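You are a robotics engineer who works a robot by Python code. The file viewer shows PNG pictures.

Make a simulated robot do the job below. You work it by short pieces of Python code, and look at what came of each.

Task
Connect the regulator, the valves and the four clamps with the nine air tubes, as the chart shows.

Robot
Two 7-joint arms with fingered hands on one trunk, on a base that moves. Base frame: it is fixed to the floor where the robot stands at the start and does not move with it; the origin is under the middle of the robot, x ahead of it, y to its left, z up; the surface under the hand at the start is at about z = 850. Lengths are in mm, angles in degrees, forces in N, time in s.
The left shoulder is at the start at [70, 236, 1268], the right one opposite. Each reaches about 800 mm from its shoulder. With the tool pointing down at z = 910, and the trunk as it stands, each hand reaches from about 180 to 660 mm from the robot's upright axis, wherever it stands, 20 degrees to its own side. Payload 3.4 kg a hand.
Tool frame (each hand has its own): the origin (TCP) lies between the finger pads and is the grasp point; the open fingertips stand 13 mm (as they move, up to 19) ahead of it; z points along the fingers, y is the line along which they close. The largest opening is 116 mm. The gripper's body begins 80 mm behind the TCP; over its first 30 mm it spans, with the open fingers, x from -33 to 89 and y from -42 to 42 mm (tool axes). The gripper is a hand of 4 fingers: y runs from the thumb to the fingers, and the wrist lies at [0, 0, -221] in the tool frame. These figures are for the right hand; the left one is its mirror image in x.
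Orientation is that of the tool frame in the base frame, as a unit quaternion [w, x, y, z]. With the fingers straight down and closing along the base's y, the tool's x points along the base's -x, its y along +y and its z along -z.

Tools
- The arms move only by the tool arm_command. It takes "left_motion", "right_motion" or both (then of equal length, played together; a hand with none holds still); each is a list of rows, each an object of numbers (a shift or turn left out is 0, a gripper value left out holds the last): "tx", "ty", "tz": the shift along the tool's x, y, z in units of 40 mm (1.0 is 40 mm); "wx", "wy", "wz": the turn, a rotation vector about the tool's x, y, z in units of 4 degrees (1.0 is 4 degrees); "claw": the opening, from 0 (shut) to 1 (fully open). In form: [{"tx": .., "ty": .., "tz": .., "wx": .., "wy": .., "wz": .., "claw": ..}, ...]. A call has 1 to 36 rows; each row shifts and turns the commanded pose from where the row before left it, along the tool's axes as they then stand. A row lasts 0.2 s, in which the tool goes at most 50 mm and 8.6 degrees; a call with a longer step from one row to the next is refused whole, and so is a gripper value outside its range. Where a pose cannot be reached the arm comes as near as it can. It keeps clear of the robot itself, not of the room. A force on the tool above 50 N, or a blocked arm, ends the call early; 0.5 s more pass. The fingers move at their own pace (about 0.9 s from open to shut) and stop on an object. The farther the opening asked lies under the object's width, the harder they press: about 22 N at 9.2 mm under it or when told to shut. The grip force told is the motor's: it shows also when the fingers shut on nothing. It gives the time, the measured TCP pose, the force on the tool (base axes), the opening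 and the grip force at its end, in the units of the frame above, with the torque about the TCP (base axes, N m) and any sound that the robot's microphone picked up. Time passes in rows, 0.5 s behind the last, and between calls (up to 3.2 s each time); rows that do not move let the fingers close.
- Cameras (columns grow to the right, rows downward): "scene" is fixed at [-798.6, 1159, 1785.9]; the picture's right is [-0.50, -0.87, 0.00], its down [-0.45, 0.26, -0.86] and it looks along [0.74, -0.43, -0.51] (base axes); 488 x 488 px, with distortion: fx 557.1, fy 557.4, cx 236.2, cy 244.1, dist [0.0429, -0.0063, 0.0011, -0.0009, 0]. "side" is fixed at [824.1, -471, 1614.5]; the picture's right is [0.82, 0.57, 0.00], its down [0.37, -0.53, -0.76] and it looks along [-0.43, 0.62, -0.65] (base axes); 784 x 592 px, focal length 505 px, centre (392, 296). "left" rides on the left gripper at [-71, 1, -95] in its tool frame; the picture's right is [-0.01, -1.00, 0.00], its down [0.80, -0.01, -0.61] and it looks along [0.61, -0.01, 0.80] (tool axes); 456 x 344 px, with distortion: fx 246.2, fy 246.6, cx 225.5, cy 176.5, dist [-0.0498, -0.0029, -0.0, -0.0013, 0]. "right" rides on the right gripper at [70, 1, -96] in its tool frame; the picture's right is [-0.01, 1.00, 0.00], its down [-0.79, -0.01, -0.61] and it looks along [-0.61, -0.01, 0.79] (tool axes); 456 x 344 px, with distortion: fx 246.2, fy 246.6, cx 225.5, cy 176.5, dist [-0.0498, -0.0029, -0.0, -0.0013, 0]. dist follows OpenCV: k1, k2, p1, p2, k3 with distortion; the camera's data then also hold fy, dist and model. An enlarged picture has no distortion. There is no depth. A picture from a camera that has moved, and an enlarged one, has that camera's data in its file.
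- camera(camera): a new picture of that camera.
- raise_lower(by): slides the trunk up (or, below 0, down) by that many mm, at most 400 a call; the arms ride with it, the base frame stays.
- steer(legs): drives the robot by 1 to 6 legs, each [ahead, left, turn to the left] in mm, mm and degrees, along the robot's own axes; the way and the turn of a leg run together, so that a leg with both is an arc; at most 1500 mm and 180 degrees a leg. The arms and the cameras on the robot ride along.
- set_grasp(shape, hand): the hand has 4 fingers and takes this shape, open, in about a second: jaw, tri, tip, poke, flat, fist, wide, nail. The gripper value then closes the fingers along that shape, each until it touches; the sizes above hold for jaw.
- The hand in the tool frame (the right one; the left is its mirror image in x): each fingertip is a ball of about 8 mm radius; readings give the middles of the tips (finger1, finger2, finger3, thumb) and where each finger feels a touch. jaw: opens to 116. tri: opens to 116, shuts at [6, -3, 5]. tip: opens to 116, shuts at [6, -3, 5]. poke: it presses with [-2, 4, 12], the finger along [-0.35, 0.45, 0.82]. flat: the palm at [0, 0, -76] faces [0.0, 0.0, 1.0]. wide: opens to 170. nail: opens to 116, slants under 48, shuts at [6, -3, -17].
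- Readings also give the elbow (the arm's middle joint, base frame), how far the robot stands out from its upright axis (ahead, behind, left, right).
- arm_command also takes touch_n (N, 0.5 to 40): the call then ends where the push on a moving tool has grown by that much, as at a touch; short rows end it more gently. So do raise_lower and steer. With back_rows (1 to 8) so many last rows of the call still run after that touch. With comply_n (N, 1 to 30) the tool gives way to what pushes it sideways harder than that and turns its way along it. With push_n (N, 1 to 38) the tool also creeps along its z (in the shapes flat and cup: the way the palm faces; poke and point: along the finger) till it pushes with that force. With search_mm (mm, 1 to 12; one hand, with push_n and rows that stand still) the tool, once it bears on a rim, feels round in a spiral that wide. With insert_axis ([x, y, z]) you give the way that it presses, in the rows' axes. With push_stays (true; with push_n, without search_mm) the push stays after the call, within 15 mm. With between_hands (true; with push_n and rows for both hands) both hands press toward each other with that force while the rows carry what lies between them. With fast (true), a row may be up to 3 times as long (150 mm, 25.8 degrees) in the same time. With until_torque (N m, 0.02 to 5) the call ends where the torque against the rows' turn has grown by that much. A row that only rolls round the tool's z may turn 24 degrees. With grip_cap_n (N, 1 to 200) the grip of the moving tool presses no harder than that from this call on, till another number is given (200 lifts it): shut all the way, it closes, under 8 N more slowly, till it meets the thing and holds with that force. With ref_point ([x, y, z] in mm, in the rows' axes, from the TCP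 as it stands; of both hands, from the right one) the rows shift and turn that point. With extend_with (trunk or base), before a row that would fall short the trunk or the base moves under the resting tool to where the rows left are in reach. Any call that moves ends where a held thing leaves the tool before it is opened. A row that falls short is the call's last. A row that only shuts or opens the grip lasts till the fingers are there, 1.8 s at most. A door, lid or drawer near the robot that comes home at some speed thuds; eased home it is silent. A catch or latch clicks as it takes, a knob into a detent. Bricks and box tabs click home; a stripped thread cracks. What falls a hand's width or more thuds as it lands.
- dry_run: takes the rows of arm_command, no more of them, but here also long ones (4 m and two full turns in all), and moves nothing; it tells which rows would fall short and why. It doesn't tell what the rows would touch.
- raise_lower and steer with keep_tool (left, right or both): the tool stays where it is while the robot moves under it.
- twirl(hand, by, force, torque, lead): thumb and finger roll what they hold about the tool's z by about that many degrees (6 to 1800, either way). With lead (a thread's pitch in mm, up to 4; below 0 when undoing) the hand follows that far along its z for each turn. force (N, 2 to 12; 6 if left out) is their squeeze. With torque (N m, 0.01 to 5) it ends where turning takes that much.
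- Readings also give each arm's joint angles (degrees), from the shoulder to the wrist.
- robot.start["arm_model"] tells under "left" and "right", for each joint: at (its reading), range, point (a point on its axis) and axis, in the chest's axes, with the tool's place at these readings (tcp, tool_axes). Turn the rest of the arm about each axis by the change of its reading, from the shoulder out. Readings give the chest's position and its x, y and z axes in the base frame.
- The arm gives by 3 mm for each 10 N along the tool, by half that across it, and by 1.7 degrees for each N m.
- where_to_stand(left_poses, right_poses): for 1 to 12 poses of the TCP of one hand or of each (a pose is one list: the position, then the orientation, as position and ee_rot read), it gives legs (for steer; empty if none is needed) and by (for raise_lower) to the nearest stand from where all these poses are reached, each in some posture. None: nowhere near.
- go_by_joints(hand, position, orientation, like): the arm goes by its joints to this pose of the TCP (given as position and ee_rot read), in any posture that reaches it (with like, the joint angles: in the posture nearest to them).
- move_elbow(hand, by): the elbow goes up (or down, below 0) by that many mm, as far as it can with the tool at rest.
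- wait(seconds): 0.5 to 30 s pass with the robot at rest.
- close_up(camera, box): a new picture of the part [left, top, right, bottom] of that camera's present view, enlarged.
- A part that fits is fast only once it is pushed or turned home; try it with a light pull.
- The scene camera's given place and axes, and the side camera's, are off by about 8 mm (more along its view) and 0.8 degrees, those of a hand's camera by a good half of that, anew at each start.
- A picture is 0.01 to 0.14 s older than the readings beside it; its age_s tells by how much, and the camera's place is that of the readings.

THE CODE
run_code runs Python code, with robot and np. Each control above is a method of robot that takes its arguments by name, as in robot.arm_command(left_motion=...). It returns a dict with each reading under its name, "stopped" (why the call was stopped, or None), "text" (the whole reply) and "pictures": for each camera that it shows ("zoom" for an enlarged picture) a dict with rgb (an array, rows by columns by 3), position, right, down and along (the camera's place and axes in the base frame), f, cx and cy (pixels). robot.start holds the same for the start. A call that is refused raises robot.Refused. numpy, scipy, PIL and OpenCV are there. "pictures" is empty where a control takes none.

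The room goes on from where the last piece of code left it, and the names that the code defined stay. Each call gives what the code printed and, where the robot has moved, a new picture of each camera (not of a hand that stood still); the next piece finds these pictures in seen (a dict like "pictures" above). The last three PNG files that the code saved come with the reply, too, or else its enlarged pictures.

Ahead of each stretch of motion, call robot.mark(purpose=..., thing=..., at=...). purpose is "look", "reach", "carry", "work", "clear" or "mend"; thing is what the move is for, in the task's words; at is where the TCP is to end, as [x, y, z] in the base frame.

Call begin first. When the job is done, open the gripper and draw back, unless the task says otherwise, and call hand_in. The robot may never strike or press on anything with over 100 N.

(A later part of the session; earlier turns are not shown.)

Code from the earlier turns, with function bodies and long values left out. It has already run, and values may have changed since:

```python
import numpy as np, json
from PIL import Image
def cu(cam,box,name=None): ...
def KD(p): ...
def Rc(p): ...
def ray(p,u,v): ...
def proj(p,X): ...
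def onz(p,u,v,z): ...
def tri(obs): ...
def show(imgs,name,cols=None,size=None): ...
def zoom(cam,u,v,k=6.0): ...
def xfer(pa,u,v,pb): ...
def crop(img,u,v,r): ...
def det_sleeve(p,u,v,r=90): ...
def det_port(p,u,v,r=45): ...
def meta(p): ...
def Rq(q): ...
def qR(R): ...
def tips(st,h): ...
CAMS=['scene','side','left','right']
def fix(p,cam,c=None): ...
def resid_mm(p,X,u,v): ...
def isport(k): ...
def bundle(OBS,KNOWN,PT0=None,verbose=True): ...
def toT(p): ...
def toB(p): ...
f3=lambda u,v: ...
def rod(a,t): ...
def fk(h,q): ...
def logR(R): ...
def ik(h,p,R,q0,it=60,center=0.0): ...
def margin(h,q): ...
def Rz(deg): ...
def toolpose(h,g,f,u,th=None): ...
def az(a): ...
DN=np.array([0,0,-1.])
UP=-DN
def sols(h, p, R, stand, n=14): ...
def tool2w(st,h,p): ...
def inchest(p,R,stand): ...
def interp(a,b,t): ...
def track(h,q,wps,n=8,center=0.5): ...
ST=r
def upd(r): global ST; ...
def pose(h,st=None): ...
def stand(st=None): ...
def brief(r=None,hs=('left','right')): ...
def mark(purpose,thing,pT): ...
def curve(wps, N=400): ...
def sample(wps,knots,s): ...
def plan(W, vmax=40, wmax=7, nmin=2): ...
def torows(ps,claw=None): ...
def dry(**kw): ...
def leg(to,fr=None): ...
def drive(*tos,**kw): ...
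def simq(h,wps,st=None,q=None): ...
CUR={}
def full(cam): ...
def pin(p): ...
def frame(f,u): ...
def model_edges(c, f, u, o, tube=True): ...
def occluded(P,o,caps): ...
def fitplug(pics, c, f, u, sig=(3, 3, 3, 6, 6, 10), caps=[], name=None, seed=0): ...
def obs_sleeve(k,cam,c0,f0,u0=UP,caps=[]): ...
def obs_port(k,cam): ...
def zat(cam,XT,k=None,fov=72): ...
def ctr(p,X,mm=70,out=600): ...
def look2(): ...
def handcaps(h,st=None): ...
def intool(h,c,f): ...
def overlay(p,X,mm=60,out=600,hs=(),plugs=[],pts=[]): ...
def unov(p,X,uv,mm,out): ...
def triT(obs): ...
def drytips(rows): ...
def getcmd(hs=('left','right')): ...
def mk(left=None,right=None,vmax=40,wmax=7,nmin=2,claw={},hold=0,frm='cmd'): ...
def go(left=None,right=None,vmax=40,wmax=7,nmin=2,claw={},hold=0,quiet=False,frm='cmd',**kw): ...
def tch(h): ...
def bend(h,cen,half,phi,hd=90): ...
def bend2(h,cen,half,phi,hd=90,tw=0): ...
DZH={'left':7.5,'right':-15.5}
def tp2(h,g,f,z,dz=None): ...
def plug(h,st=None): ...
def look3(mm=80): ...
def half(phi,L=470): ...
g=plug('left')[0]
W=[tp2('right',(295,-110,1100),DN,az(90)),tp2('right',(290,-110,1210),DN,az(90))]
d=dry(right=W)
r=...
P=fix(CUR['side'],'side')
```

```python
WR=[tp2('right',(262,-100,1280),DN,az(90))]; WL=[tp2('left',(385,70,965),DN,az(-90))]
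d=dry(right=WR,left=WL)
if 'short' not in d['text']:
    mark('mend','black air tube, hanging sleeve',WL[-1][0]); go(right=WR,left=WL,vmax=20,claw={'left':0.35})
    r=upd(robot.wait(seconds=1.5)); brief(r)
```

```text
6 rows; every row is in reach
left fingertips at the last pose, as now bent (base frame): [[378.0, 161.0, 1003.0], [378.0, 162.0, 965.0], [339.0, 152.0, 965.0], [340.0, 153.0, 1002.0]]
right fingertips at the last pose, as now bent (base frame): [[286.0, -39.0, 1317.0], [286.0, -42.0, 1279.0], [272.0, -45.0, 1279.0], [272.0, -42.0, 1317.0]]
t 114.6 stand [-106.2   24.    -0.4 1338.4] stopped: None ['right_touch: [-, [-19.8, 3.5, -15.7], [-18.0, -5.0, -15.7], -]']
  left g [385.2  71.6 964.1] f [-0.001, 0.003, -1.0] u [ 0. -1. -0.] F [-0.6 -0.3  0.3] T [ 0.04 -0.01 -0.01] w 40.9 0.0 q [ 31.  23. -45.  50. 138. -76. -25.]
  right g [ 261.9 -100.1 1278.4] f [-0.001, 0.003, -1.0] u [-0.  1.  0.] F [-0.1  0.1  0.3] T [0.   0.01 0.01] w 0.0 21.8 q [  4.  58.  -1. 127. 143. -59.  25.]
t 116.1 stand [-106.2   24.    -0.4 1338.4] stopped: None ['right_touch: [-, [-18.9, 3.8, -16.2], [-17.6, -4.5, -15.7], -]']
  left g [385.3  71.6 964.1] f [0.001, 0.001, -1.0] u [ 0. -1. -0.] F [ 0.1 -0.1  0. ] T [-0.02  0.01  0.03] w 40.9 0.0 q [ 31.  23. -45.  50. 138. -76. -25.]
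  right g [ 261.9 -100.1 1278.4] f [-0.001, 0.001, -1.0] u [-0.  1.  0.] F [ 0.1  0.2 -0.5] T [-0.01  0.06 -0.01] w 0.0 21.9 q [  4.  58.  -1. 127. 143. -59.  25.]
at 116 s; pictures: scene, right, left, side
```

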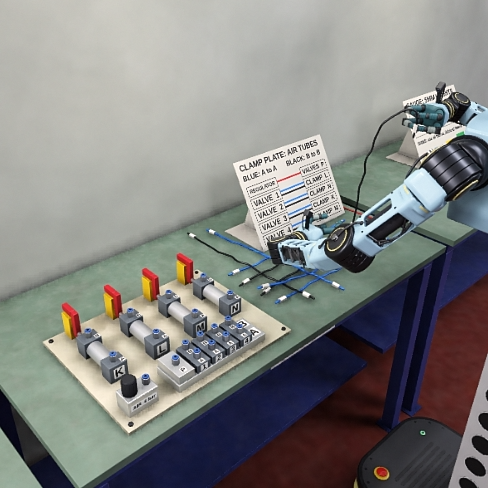

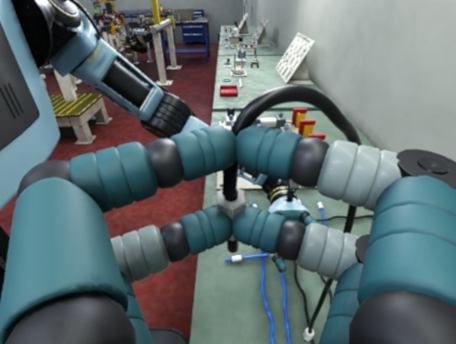

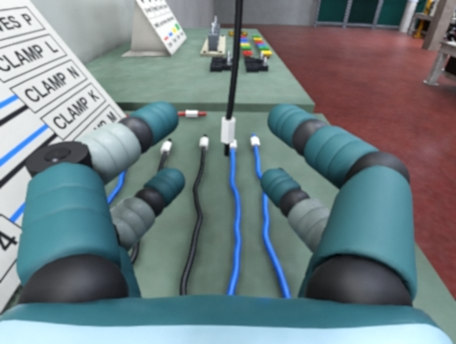

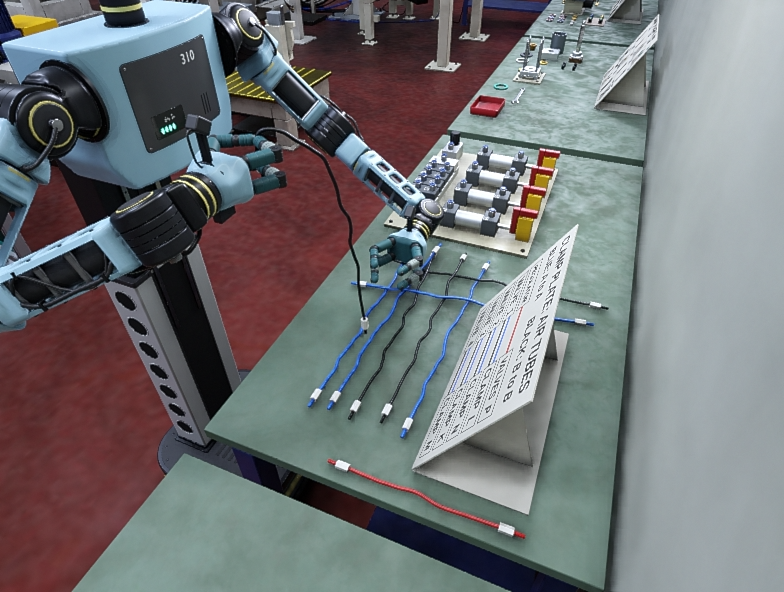

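```python
for c in CAMS: full(c)
X,res=tri([(fix(CUR['side'],'side'),364.5,324),(fix(CUR['left'],'left'),228,131)]); X=toT(X); print(X,res)
pics=[zat(c,X) for c in ('left','side','right')]
cc,ff,uu,ti=fitplug(pics,X,DN,az(90),sig=(2,2,2,5,5,20),caps=[]); print(cc,ff,uu); show(ti,'a.png',size=350)
```

```text
[380.71 -30.54 942.45] [0.07528762917798752, 0.07528762917783434]
[380.92 -30.14 943.83] [ 0.03  0.03 -1.  ] [-0.02  1.    0.03]
at 116 s; pictures: a.png
```

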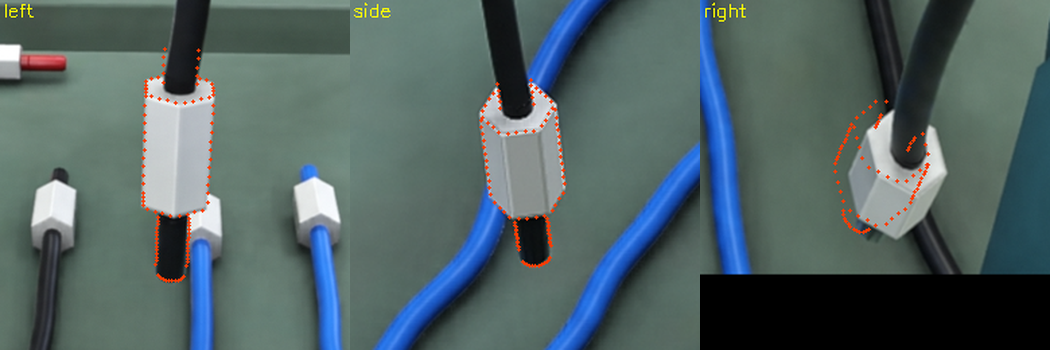

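```python
DZH['left']=4.5
WL=[tp2('left',(381,20,948),DN,az(-90)),tp2('left',(380.9,-30.1,945),DN,az(-90))]
d=dry(left=WL)
if 'short' not in d['text']:
    go(left=WL,vmax=25); print(ST['left_fingertips'])
    for c in CAMS: full(c)
    pics=[zat(c,cc) for c in ('left','side')]
    cc,ff,uu,ti=fitplug(pics,cc,DN,az(90),sig=(2,2,2,5,5,20),caps=handcaps('left')); print(cc,ff,uu,intool('left',cc,ff))
    show([overlay(p,cc,70,500,['left'],[(cc,ff,uu)]) for p in pics],'a.png')
```

```text
5 rows; every row is in reach
left fingertips at the last pose, as now bent (base frame): [[405.0, 62.0, 983.0], [406.0, 63.0, 945.0], [350.0, 49.0, 944.0], [350.0, 50.0, 981.0]]
t 117.9 stand [-106.2   24.    -0.4 1338.9] stopped: None ['right_touch: [-, [-18.4, 4.2, -15.6], [-18.4, -4.7, -16.3], -]']
  left g [380.5 -29.3 942.9] f [-0.001, 0.003, -1.0] u [ 0. -1. -0.] F [0.1 0.4 0.1] T [-0.   -0.01 -0.03] w 40.9 0.0 q [ 33.   9. -46.  41. 133. -69. -28.]
[[-18.5, 27.2, 5.0], [19.1, 29.1, 3.9], [19.3, -29.0, 4.3], [-18.0, -27.7, 4.2]]
[379.28 -29.77 943.13] [ 0.03  0.05 -1.  ] [-0.03  1.    0.05] (array([18.75, -1.17,  4.98]), array([ 1.  ,  0.03, -0.05]))
at 118 s; pictures: scene, left, side, a.png
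```

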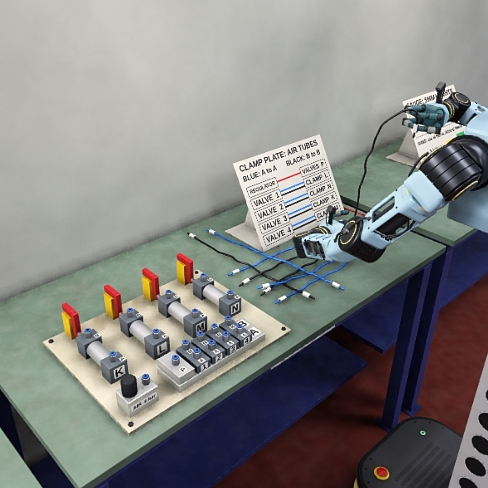

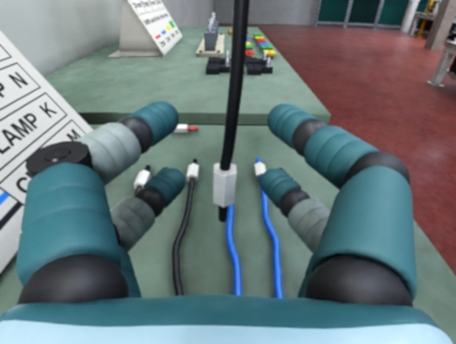

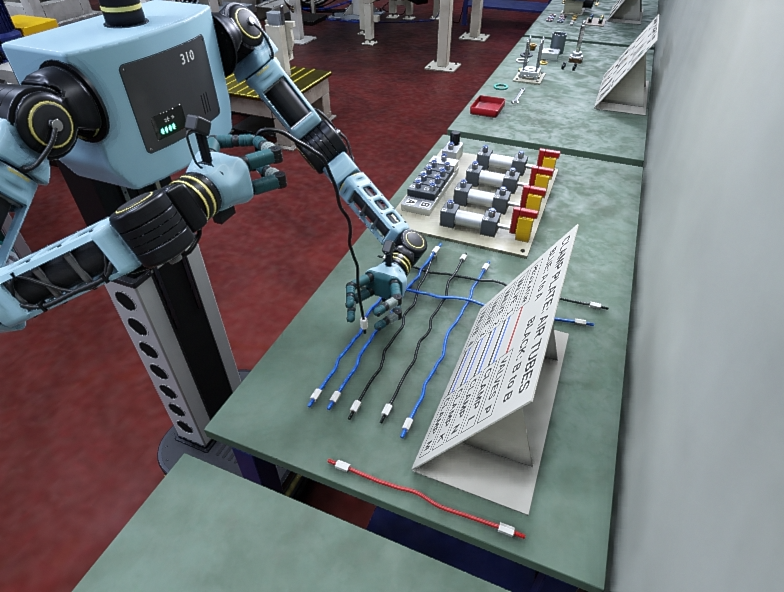

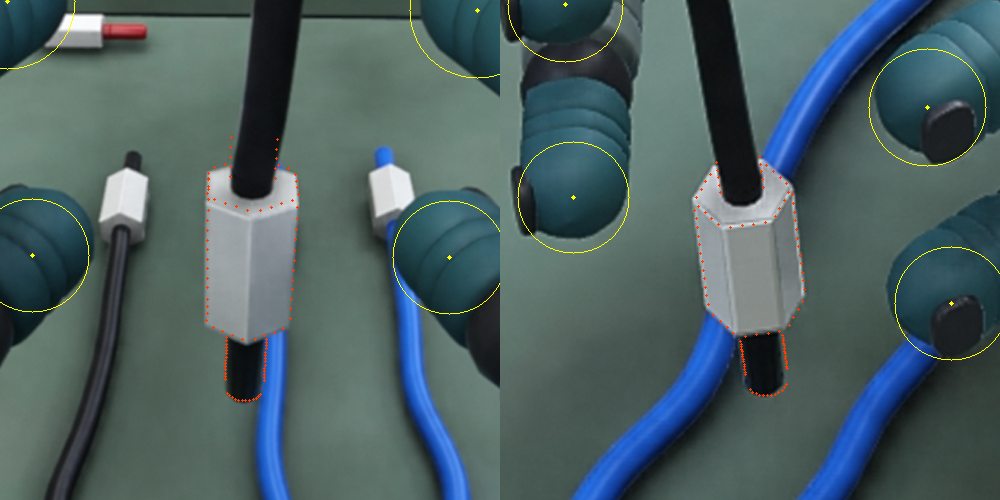

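```python
r=upd(robot.arm_command(left_motion=[{'claw':0.0}])); brief(r,['left']); print(ST['left_fingertips'])
ims=[]
for i in range(2):
    g=plug('left')[0]+[0,0,12]; ims+=[overlay(zat(c,g,fov=90),g,80,450) for c in ('left','side')]
    if i==0: r=upd(robot.wait(seconds=3)); brief(r,['left']); print(ST['left_fingertips'])
show(ims,'a.png',2)
```

```text
t 120.2 stand [-106.2   24.    -0.4 1338.9] stopped: None ['right_touch: [-, [-18.9, 3.7, -16.0], [-17.7, -5.1, -16.2], -]']
  left g [380.3 -29.1 943. ] f [-0.001, 0.003, -1.0] u [ 0. -1. -0.] F [-0.1  0.1  0. ] T [ 0.01 -0.01 -0.01] w 0.9 7.5 q [ 33.   9. -46.  42. 133. -69. -28.]
[[-19.6, 8.5, 5.9], [18.7, 10.0, 2.0], [18.7, -0.4, 0.8], [-17.8, -10.2, 6.0]]
t 123.2 stand [-106.2   24.    -0.4 1338.9] stopped: None ['right_touch: [-, [-18.7, 3.5, -16.0], [-18.4, -4.7, -16.0], -]']
  left g [380.3 -29.2 943. ] f [0.001, 0.001, -1.0] u [-0. -1. -0.] F [0.  0.2 0.1] T [-0.04 -0.    0.02] w 0.0 9.7 q [ 33.   9. -46.  42. 133. -69. -28.]
[[-19.6, 8.5, 5.9], [18.9, 10.9, 2.9], [18.1, -1.0, 1.8], [-17.8, -10.2, 6.0]]
at 123 s; pictures: scene, left, side, a.png
```

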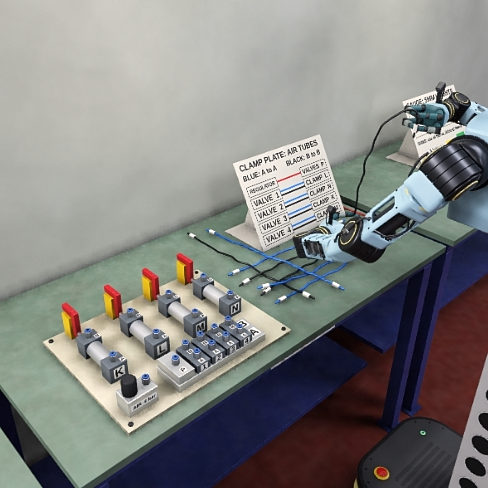

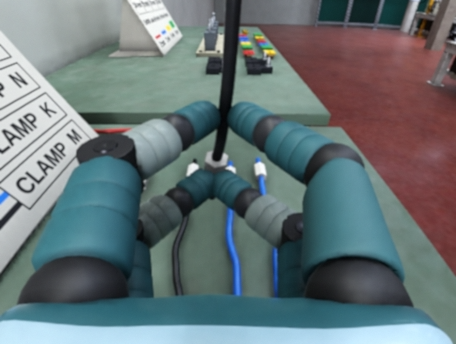

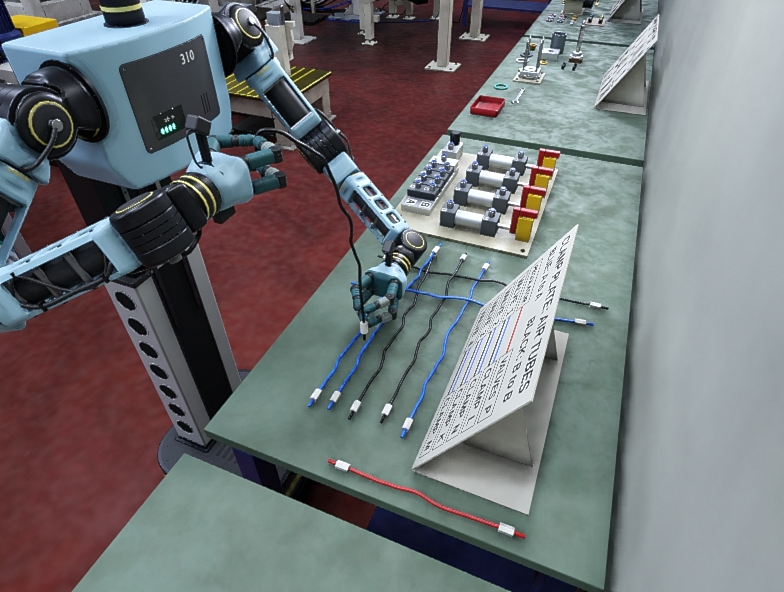

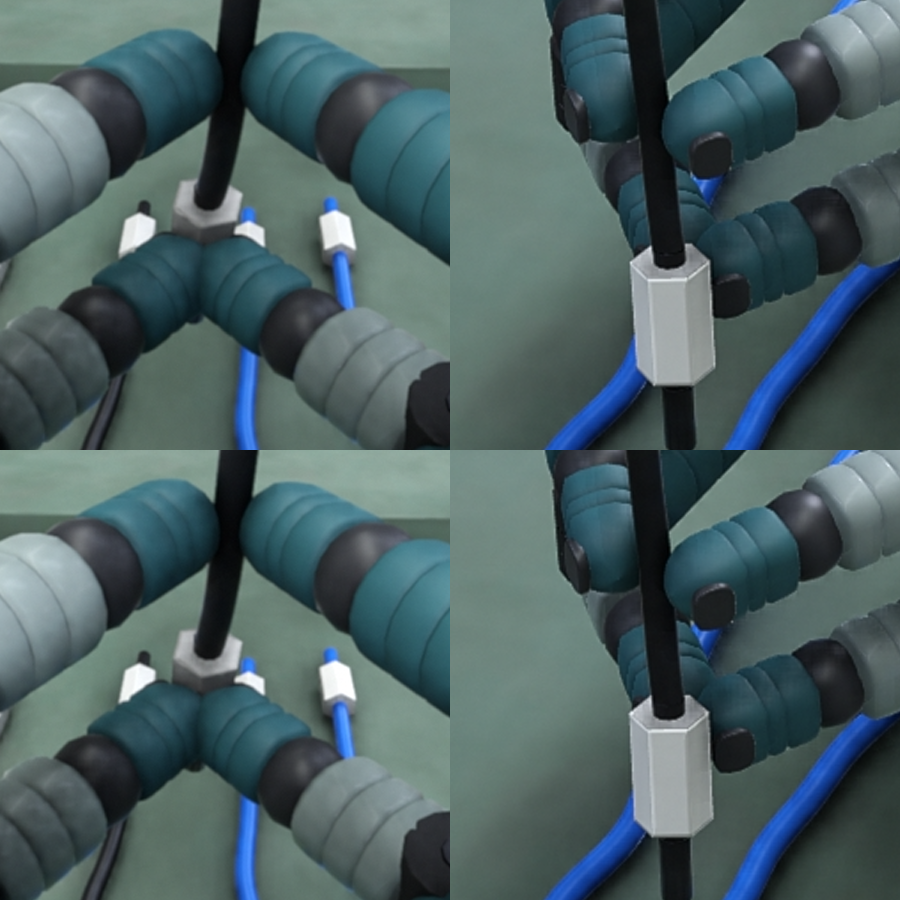

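```python
r=upd(robot.set_grasp(shape='nail',hand='left'))
DZH['left']=-12.0
go(left=[tp2('left',(380,-30,945),DN,az(-90))],vmax=4,claw={'left':0.2},hold=2); print(ST['left_fingertips'])
for c in CAMS: full(c)
pics=[zat(c,cc) for c in ('left','side')]
cc,ff,uu,ti=fitplug(pics,cc,DN,az(90),sig=(2,2,2,5,5,20),caps=[]); print(cc,ff,uu,intool('left',cc,ff))
show([overlay(p,cc,70,500,['left'],[(cc,ff,uu)]) for p in pics],'a.png')
```

```text
t 126.3 stand [-106.2   24.    -0.4 1338.9] stopped: None ['right_touch: [-, [-18.7, 3.7, -16.2], [-18.2, -5.3, -16.5], -]']
  left g [379.9 -29.4 944.5] f [-0.001, 0.003, -1.0] u [ 0. -1. -0.] F [ 0.  -0.2 -0.1] T [ 0.01  0.04 -0.01] w 22.6 0.1 q [ 33.   7. -46.  41. 132. -68. -28.]
[[-19.1, 19.2, -18.0], [18.9, 18.5, -18.1], [19.6, -19.0, -17.4], [-19.0, -18.3, -17.0]]
[377.79 -32.17 940.98] [ 0.04  0.03 -1.  ] [-0.04  1.    0.03] (array([22.55, -2.13, -9.21]), array([ 1.  ,  0.04, -0.03]))
at 126 s; pictures: scene, left, side, a.png
```

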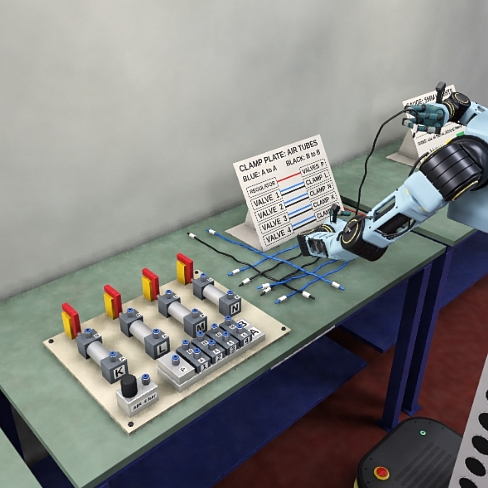

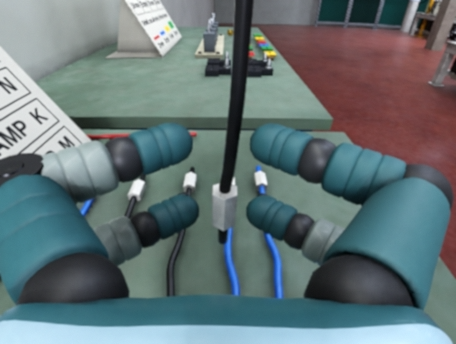

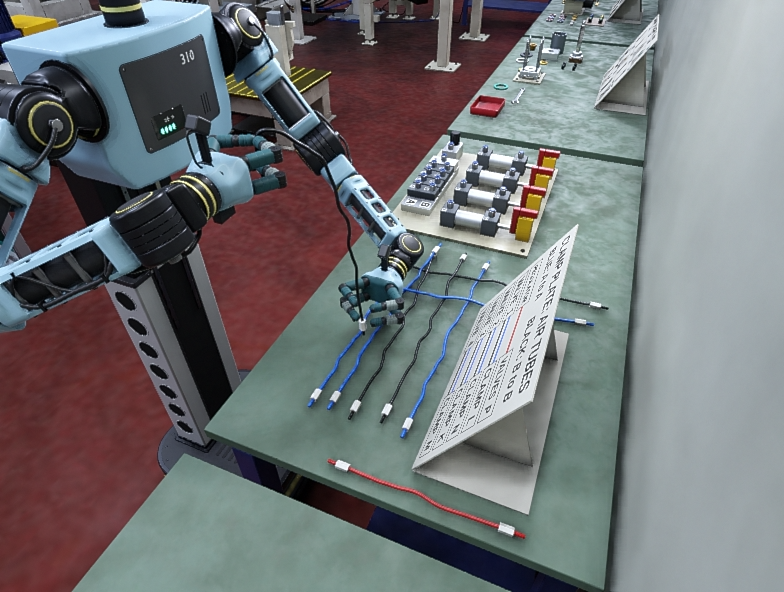

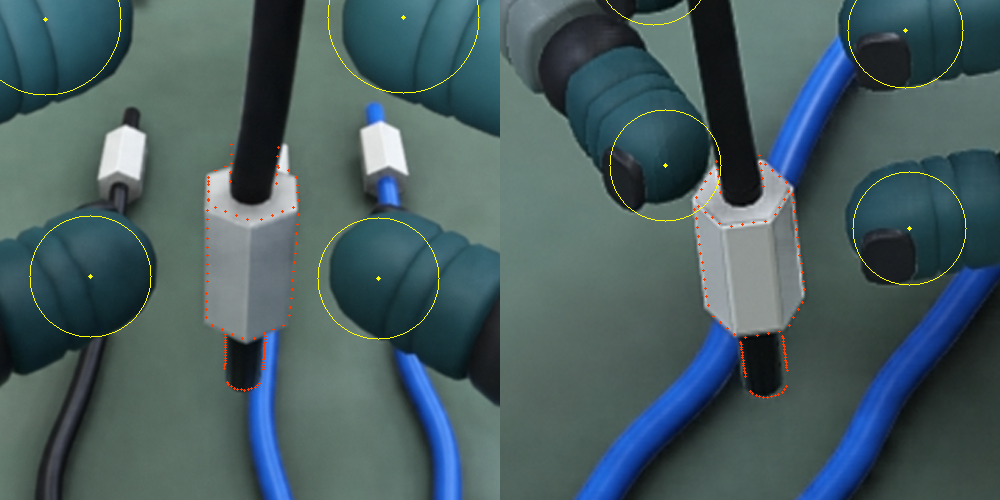

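```python
C=getcmd(['left'])['left']; go(left=[(C[0]+[-1.8,-3.2,-1.5],C[1])],vmax=3)
r=upd(robot.arm_command(left_motion=[{'claw':0.0}])); brief(r,['left']); print(ST['left_fingertips'])
ims=[];full('left')
for i in range(2):
    g=plug('left')[0]+[0,0,12]; ims+=[overlay(zat(c,g,fov=90),g,80,450) for c in ('left','side')]
    if i==0: r=upd(robot.wait(seconds=3)); brief(r,['left']); print(ST['left_fingertips'])
show(ims,'a.png',2)
```

```text
t 127.3 stand [-106.2   24.    -0.4 1338.9] stopped: None ['right_touch: [-, [-19.2, 4.5, -16.3], [-18.6, -4.6, -16.0], -]']
  left g [379.2 -33.2 942.6] f [-0.001, 0.001, -1.0] u [-0. -1. -0.] F [ 0.6 -0.8  0.4] T [-0.03  0.01 -0.01] w 22.7 0.1 q [ 33.   7. -46.  40. 132. -68. -28.]
t 128.7 stand [-106.2   24.    -0.4 1338.9] stopped: None ['right_touch: [-, [-19.2, 3.5, -16.5], [-17.8, -5.1, -15.7], -]']
  left g [379.2 -33.1 942.6] f [-0.001, 0.003, -1.0] u [ 0. -1. -0.] F [ 0.4  0.1 -0.1] T [ 0.01 -0.    0.  ] w 0.0 21.6 q [ 33.   7. -46.  40. 132. -68. -28.]
[[-18.9, 6.5, -17.5], [19.3, 5.3, -17.6], [18.9, -4.5, -17.3], [-19.0, -3.9, -16.8]]
t 131.8 stand [-106.2   24.    -0.4 1338.9] stopped: None ['right_touch: [-, [-19.2, 3.7, -15.8], [-18.3, -4.6, -15.7], -]']
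  left g [379.2 -33.1 942.6] f [-0.001, 0.003, -1.0] u [ 0. -1. -0.] F [0.  0.1 0.1] T [-0.03 -0.01  0.03] w 0.0 22.0 q [ 33.   7. -46.  40. 132. -68. -28.]
[[-18.8, 5.2, -18.5], [19.3, 5.3, -17.6], [18.9, -4.5, -17.3], [-18.8, -4.2, -17.5]]
at 132 s; pictures: scene, left, side, a.png
```

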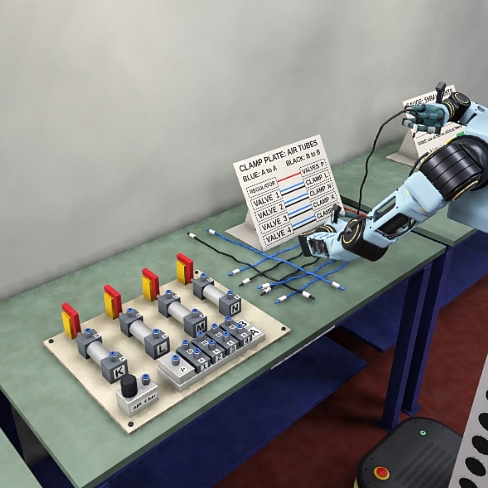

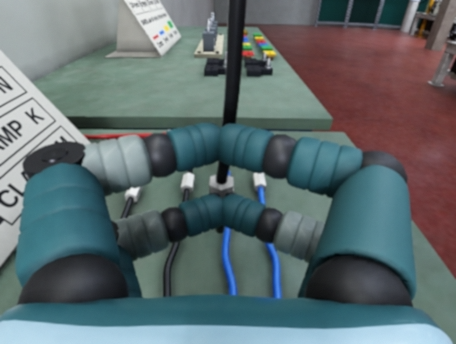

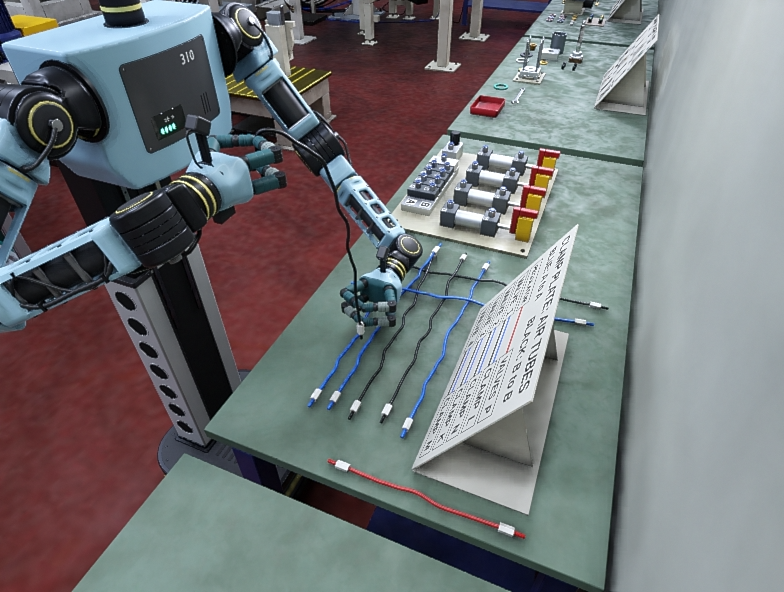

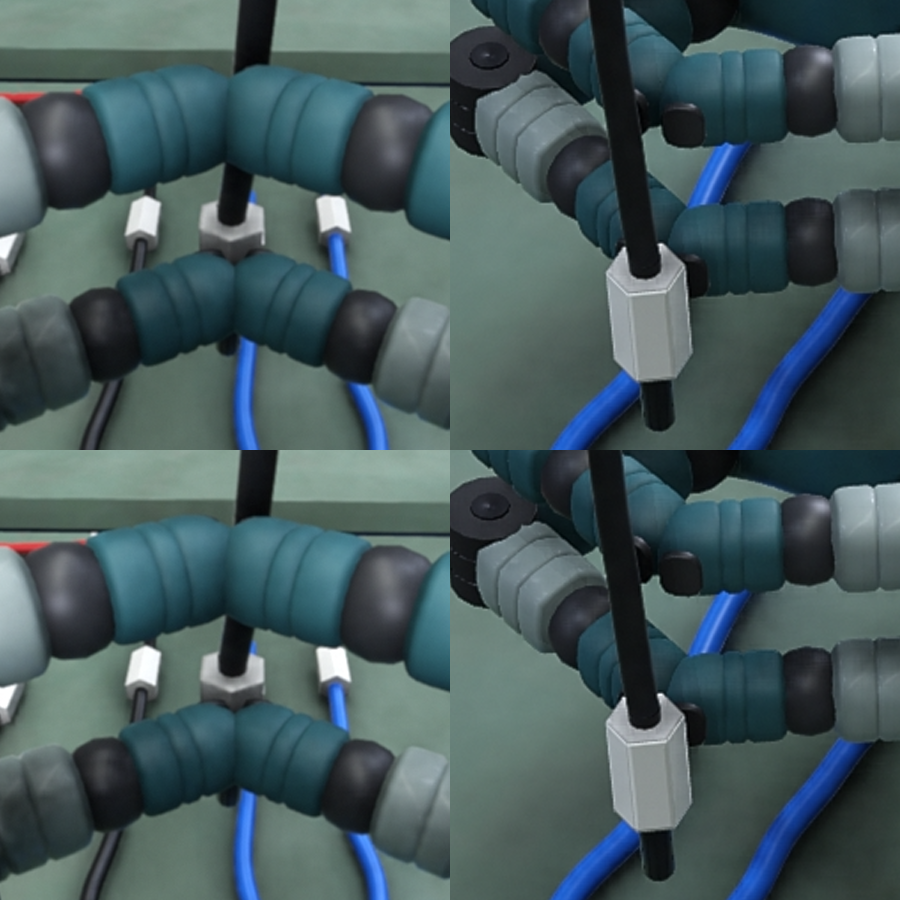

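```python
DZH['left']=-15.5
def bent(h,g,phi,a):
    a=az(a); p=np.radians(phi); return tp2(h,np.array(g,float),a*np.cos(p)+DN*np.sin(p),DN*np.cos(p)-a*np.sin(p))
WL=[bent('left',(365,60,975),85,90),bent('left',(300,200,1020),40,90),bent('left',(245,270,1020),0,90)]
WR=[bent('right',(258,-100,1290),85,-90),bent('right',(245,-95,1290),55,-90),bent('right',(235,-90,1285),30,-90)]
d=dry(left=WL,right=WR)
if 'short' not in d['text']:
    mark('mend','black air tube (lay the free end down)',WR[-1][0]); go(left=WL,right=WR,vmax=30,wmax=6,claw={'left':0.2})
    r=upd(robot.wait(seconds=1)); brief(r)
```

```text
17 rows; every row is in reach
left fingertips at the last pose, as now bent (base frame): [[193.0, 282.0, 1022.0], [183.0, 319.0, 1022.0], [174.0, 317.0, 1021.0], [183.0, 280.0, 1022.0]]
right fingertips at the last pose, as now bent (base frame): [[250.0, -2.0, 1305.0], [257.0, -35.0, 1289.0], [243.0, -39.0, 1289.0], [236.0, -5.0, 1305.0]]
t 136.5 stand [-106.2   24.    -0.4 1337.4] stopped: None ['right_touch: [-, [-19.3, 3.6, -15.6], [-17.3, -5.2, -16.3], -]']
  left g [ 244.7  270.8 1021.3] f [-0.001, 1.0, 0.003] u [ 0.  0. -1.] F [-0.1 -0.4 -1. ] T [-0.01  0.01  0.03] w 23.7 0.0 q [ 45.  66. -66. 130.  65. -87.  61.]
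  right g [ 234.7  -89.8 1285.4] f [-0.002, -0.867, -0.499] u [ 0.    0.5  -0.87] F [ 0.1 -0.2 -1.6] T [-0.02 -0.03  0.03] w 0.0 22.3 q [ 71.  51. -40. 130. 110. -94.  79.]
t 137.5 stand [-106.2   24.    -0.4 1337.4] stopped: None ['right_touch: [-, [-19.2, 4.5, -16.1], [-17.7, -4.2, -15.9], -]']
  left g [ 244.5  270.9 1021.3] f [-0.001, 1.0, 0.003] u [ 0.  0. -1.] F [0.1 0.1 0. ] T [ 0.02  0.01 -0.03] w 23.7 0.0 q [ 45.  66. -66. 130.  65. -87.  61.]
  right g [ 234.6  -89.9 1285.5] f [-0.002, -0.867, -0.499] u [ 0.    0.5  -0.87] F [ 0.1 -0.1 -0.6] T [-0.03  0.04  0.01] w 0.0 22.1 q [ 71.  52. -40. 130. 110. -94.  79.]
at 138 s; pictures: scene, right, left, side
```

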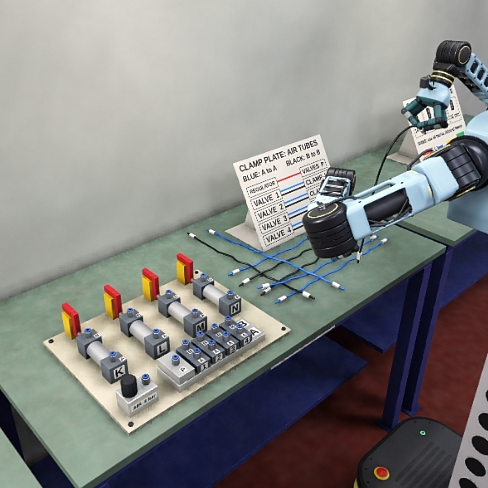

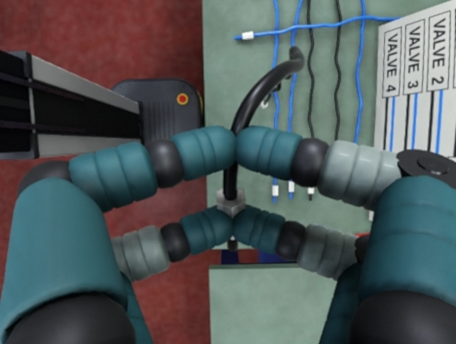

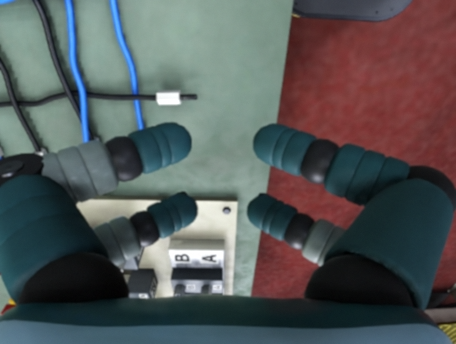

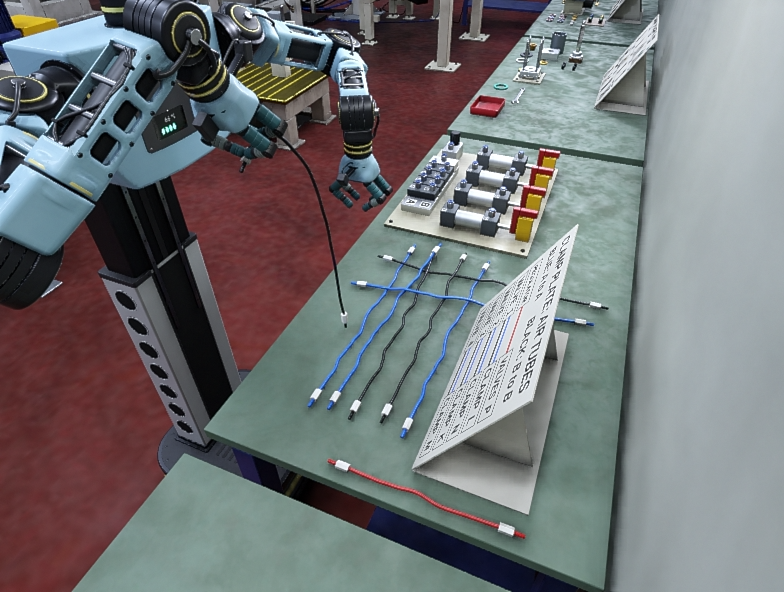

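```python
for c in CAMS: full(c)
X,res=tri([(fix(CUR['side'],'side'),344.5,318),(fix(CUR['right'],'right'),265,103)]); X=toT(X); print(X,res)
```

```text
[310.11  23.81 887.08] [3.407924146608191, 3.4079241466081176]
at 138 s; pictures: none, as the robot has not moved
```

```python
WR=[bent('right',(230,-55,1288),28,-90+27),bent('right',(230,-120,1235),15,-90+20),bent('right',(230,-240,1150),0,-90+12),bent('right',(230,-345,1060),-5,-90+6),bent('right',(230,-410,990),-5,-90)]
d=dry(right=WR); print(simq('right',[pose('right')]+WR))
if 'short' not in d['text']:
    mark('mend','black air tube (lay the free end down)',WR[-1][0]); go(right=WR,vmax=20,wmax=5)
```

```text
19 rows; every row is in reach
right fingertips at the last pose, as now bent (base frame): [[315.0, -309.0, 988.0], [322.0, -347.0, 994.0], [309.0, -349.0, 994.0], [302.0, -313.0, 988.0]]
(7, [array([ 88.,  43., -61., 117., 120., -93.,  54.]), array([ 95.,  56., -75., 128., 114., -91.,  55.]), array([ 92.,  75., -88., 137.,  93., -92.,  49.]), array([ 73.,  89., -89., 131.,  75., -82.,  37.]), array([ 56.,  91., -84., 119.,  71., -68.,  32.])])
t 145.0 stand [-106.2   24.    -0.4 1339.8] stopped: None ['right_touch: [-, [-18.9, 3.7, -13.8], [-19.7, -4.9, -13.6], -]']
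  right g [ 229.5 -410.1  989.9] f [-0.003, -0.997, 0.083] u [-0.01 -0.08 -1.  ] F [0.  0.1 0.2] T [0.02 0.03 0.03] w 0.0 21.9 q [ 41.  93. -71. 119.  72. -66.  32.]
at 145 s; pictures: scene, right, side
```

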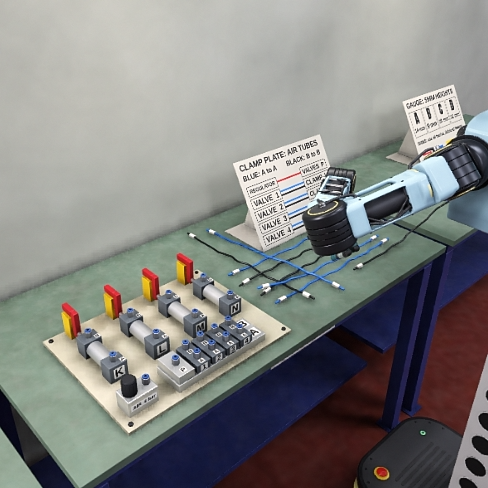

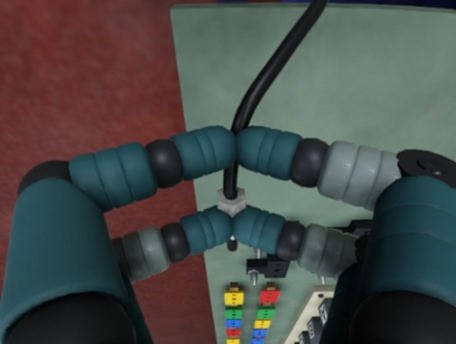

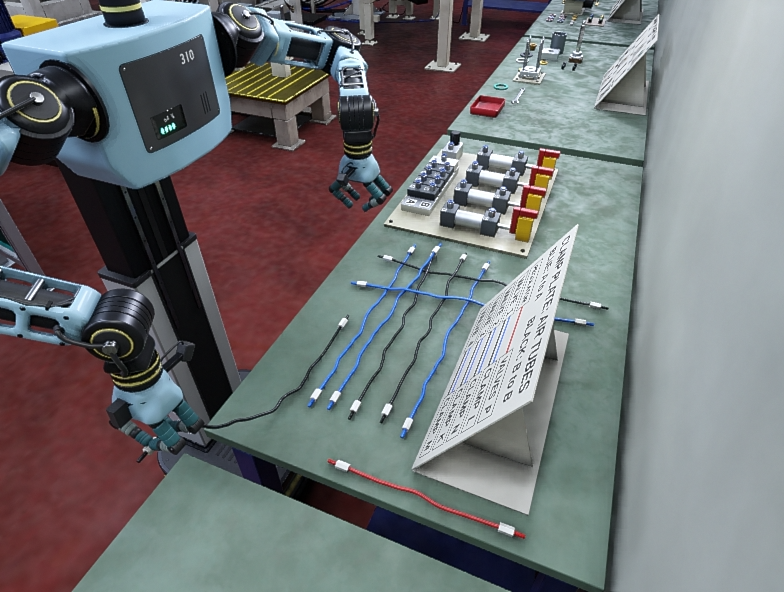

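```python
for c in CAMS: full(c)
X=toT(onz(fix(CUR['side'],'side'),343.5,321,858)); print(X)
pics=[zat(c,X) for c in ('side','scene')]
cc,ff,uu,ti=fitplug(pics,X,az(90),UP,sig=(3,1,3,3,10,20),caps=[]); print(cc,ff,uu); show(ti,'a.png',size=350)
fL=ff*[1,1,0]; gL=(cc-fL*2)*[1,1,0]
WL=[tp2('left',gL+[0,0,915],fL,DN)]
d=dry(left=WL+[tp2('left',gL+[0,0,856],fL,DN)])
if 'short' not in d['text']:
    mark('mend','black air tube, left sleeve',WL[-1][0]); go(left=WL,vmax=40)
    full('left'); c0=cc*[1,1,0]+[0,0,856.5]; cc,ff,uu,ti=fitplug([zat('left',c0)],c0,ff,uu,sig=(3,.1,3,1,3,10)); print(cc,ff); show(ti,'b.png')
```

```text
[294.63  38.32 858.  ]
[297.26  29.7  859.22] [-0.01  1.    0.  ] [0.27 0.   0.96]
11 rows; every row is in reach
left fingertips at the last pose, as now bent (base frame): [[312.0, 61.0, 858.0], [303.0, 98.0, 858.0], [264.0, 89.0, 859.0], [273.0, 52.0, 859.0]]
t 147.2 stand [-106.2   24.    -0.4 1338.5] stopped: None ['right_touch: [-, [-19.6, 4.2, -14.4], [-19.2, -5.0, -15.1], -]']
  left g [296.6  28.  915.1] f [-0.01, 1.0, 0.003] u [-0.  0. -1.] F [-0.4 -0.  -0.6] T [0.   0.02 0.01] w 23.7 0.1 q [ 48.  11. -80.  84.  49. -87.  71.]
[296.9   30.52 856.6 ] [-0.02  1.    0.02]
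at 147 s; pictures: scene, left, side, a.png, b.png
```

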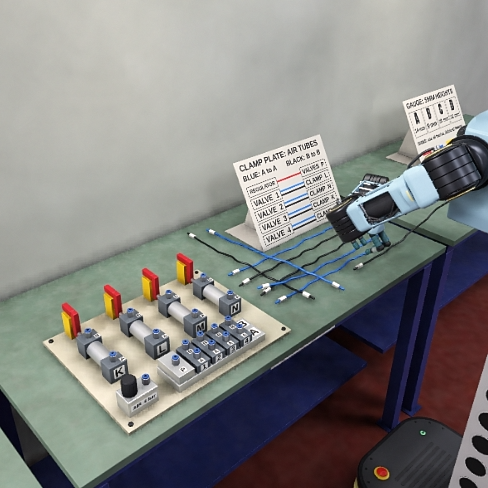

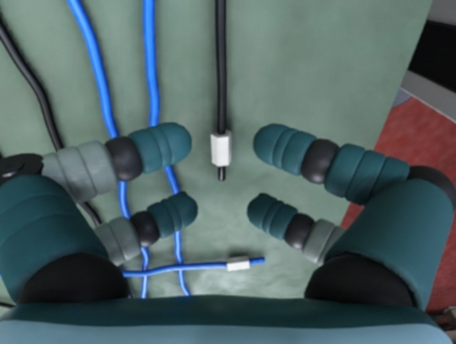

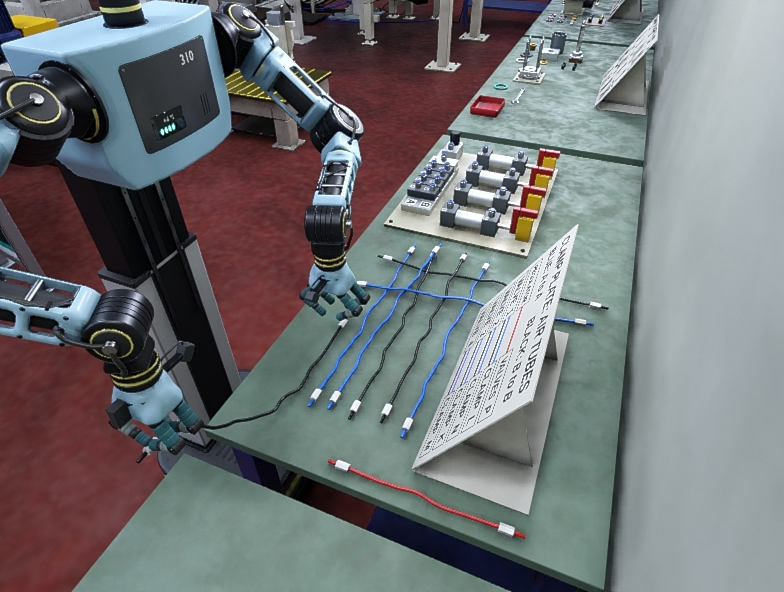

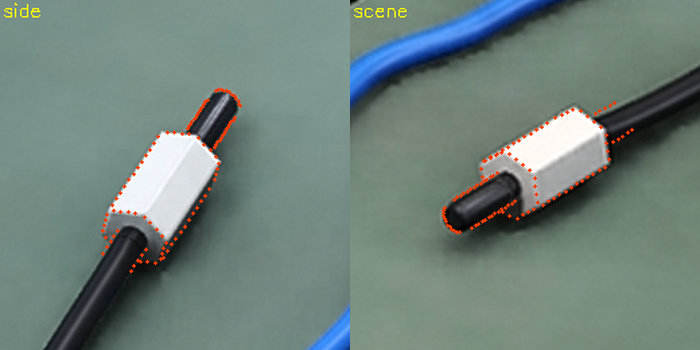

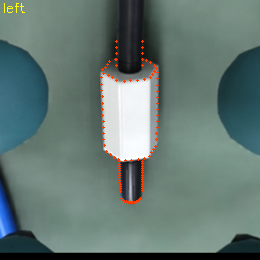

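```python
def still(hs,n,**first): return {h+'_motion':[dict(tx=0.0,**first)]+[{'tx':0.0}]*(n-1) for h in hs}
fL=ff*[1,1,0]; gL=(cc-fL*3)*[1,1,0]
go(left=[tp2('left',gL+[0,0,861],fL,DN)],vmax=25)
go(left=[tp2('left',gL+[0,0,852],fL,DN)],vmax=1.6,touch_n=3.0)
mark('work','grip the left end of the black air tube',pose('left')[0])
r=upd(robot.arm_command(**still(['left'],4,claw=0.0),push_n=4)); brief(r,['left']); print(ST['left_fingertips'])
r=upd(robot.arm_command(**still(['left'],5),push_n=4)); brief(r,['left']); print(ST['left_fingertips'])
go(left=[tp2('left',gL-fL*3+[0,0,885],fL,DN)],vmax=8); print(ST['left_fingertips'])
look3()
```

```text
t 148.7 stand [-106.2   24.    -0.4 1338.5] stopped: None ['right_touch: [-, [-19.4, 4.1, -14.0], [-18.9, -5.1, -13.9], -]']
  left g [295.9  27.  858.5] f [-0.016, 1.0, 0.005] u [-0.01  0.   -1.  ] F [ 0.2  0.6 -0.1] T [-0.01 -0.01  0.03] w 23.7 0.0 q [ 44.   8. -82.  74.  46. -79.  68.]
t 150.4 stand [-106.2   24.    -0.4 1338.5] stopped: stopped in row 6 (left hand): the force on the tool changed by as much as was asked; the commanded pose now lies on the row's line, as far along as the tool got ['right_touch: [-, [-19.0, 4.0, -13.7], [-19.4, -5.2, -13.3], -]', "stopped in row 6 (left hand): the force on the tool changed by as much as was asked; the commanded pose now lies on the row's line, as far along as the tool got"]
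  left g [297.6  26.7 856.8] f [-0.018, 1.0, 0.005] u [-0.  0. -1.] F [ 0.4 -0.2  0.2] T [0.   0.   0.02] w 24.1 0.1 q [ 44.   8. -82.  73.  46. -79.  68.]
t 152.7 stand [-106.2   24.    -0.4 1338.9] stopped: None ['left_touch: [-, [17.4, 6.2, -17.6], [19.0, -6.2, -17.4], [-19.0, -2.8, -11.0]]', 'right_touch: [-, [-19.1, 3.7, -14.2], [-19.1, -4.4, -13.5], -]']
  left g [296.8  26.4 856.2] f [-0.018, 1.0, 0.005] u [-0.  0. -1.] F [0.  0.2 3. ] T [-0.01  0.03  0.03] w 1.5 22.5 q [ 44.   8. -82.  73.  46. -78.  68.]
[[-18.7, 7.5, -18.3], [19.3, 10.8, -18.4], [18.8, -11.1, -18.3], [-19.4, -6.8, -17.7]]
t 153.8 stand [-106.2   24.    -0.4 1338.9] stopped: None ['left_touch: [-, [17.8, 6.7, -16.9], [18.9, -5.5, -18.7], [-18.9, -1.7, -11.3]]', 'right_touch: [-, [-18.3, 4.6, -14.2], [-19.7, -4.8, -14.7], -]']
  left g [296.8  26.4 856.2] f [-0.018, 1.0, 0.005] u [-0.  0. -1.] F [-0.3  0.5  4. ] T [-0.04 -0.02 -0.02] w 1.5 22.1 q [ 44.   8. -82.  73.  46. -78.  68.]
[[-18.7, 7.5, -18.3], [19.3, 10.8, -18.4], [18.8, -11.1, -18.3], [-19.4, -6.8, -17.7]]
t 155.6 stand [-106.2   24.    -0.4 1339.4] stopped: None ['left_touch: [-, [17.4, 5.9, -16.6], [18.5, -6.7, -18.5], -]', 'right_touch: [-, [-19.0, 4.5, -14.2], [-19.6, -4.6, -13.9], -]']
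  left g [296.5  24.7 886.2] f [-0.018, 1.0, 0.005] u [-0.  0. -1.] F [-0.3 -0.3  0.6] T [0.   0.01 0.01] w 1.5 22.3 q [ 45.   9. -80.  78.  47. -83.  70.]
[[-18.7, 7.5, -18.3], [19.3, 10.8, -18.4], [18.8, -11.1, -18.3], [-19.4, -6.8, -17.7]]
at 156 s; pictures: scene, left, side, a.png
```

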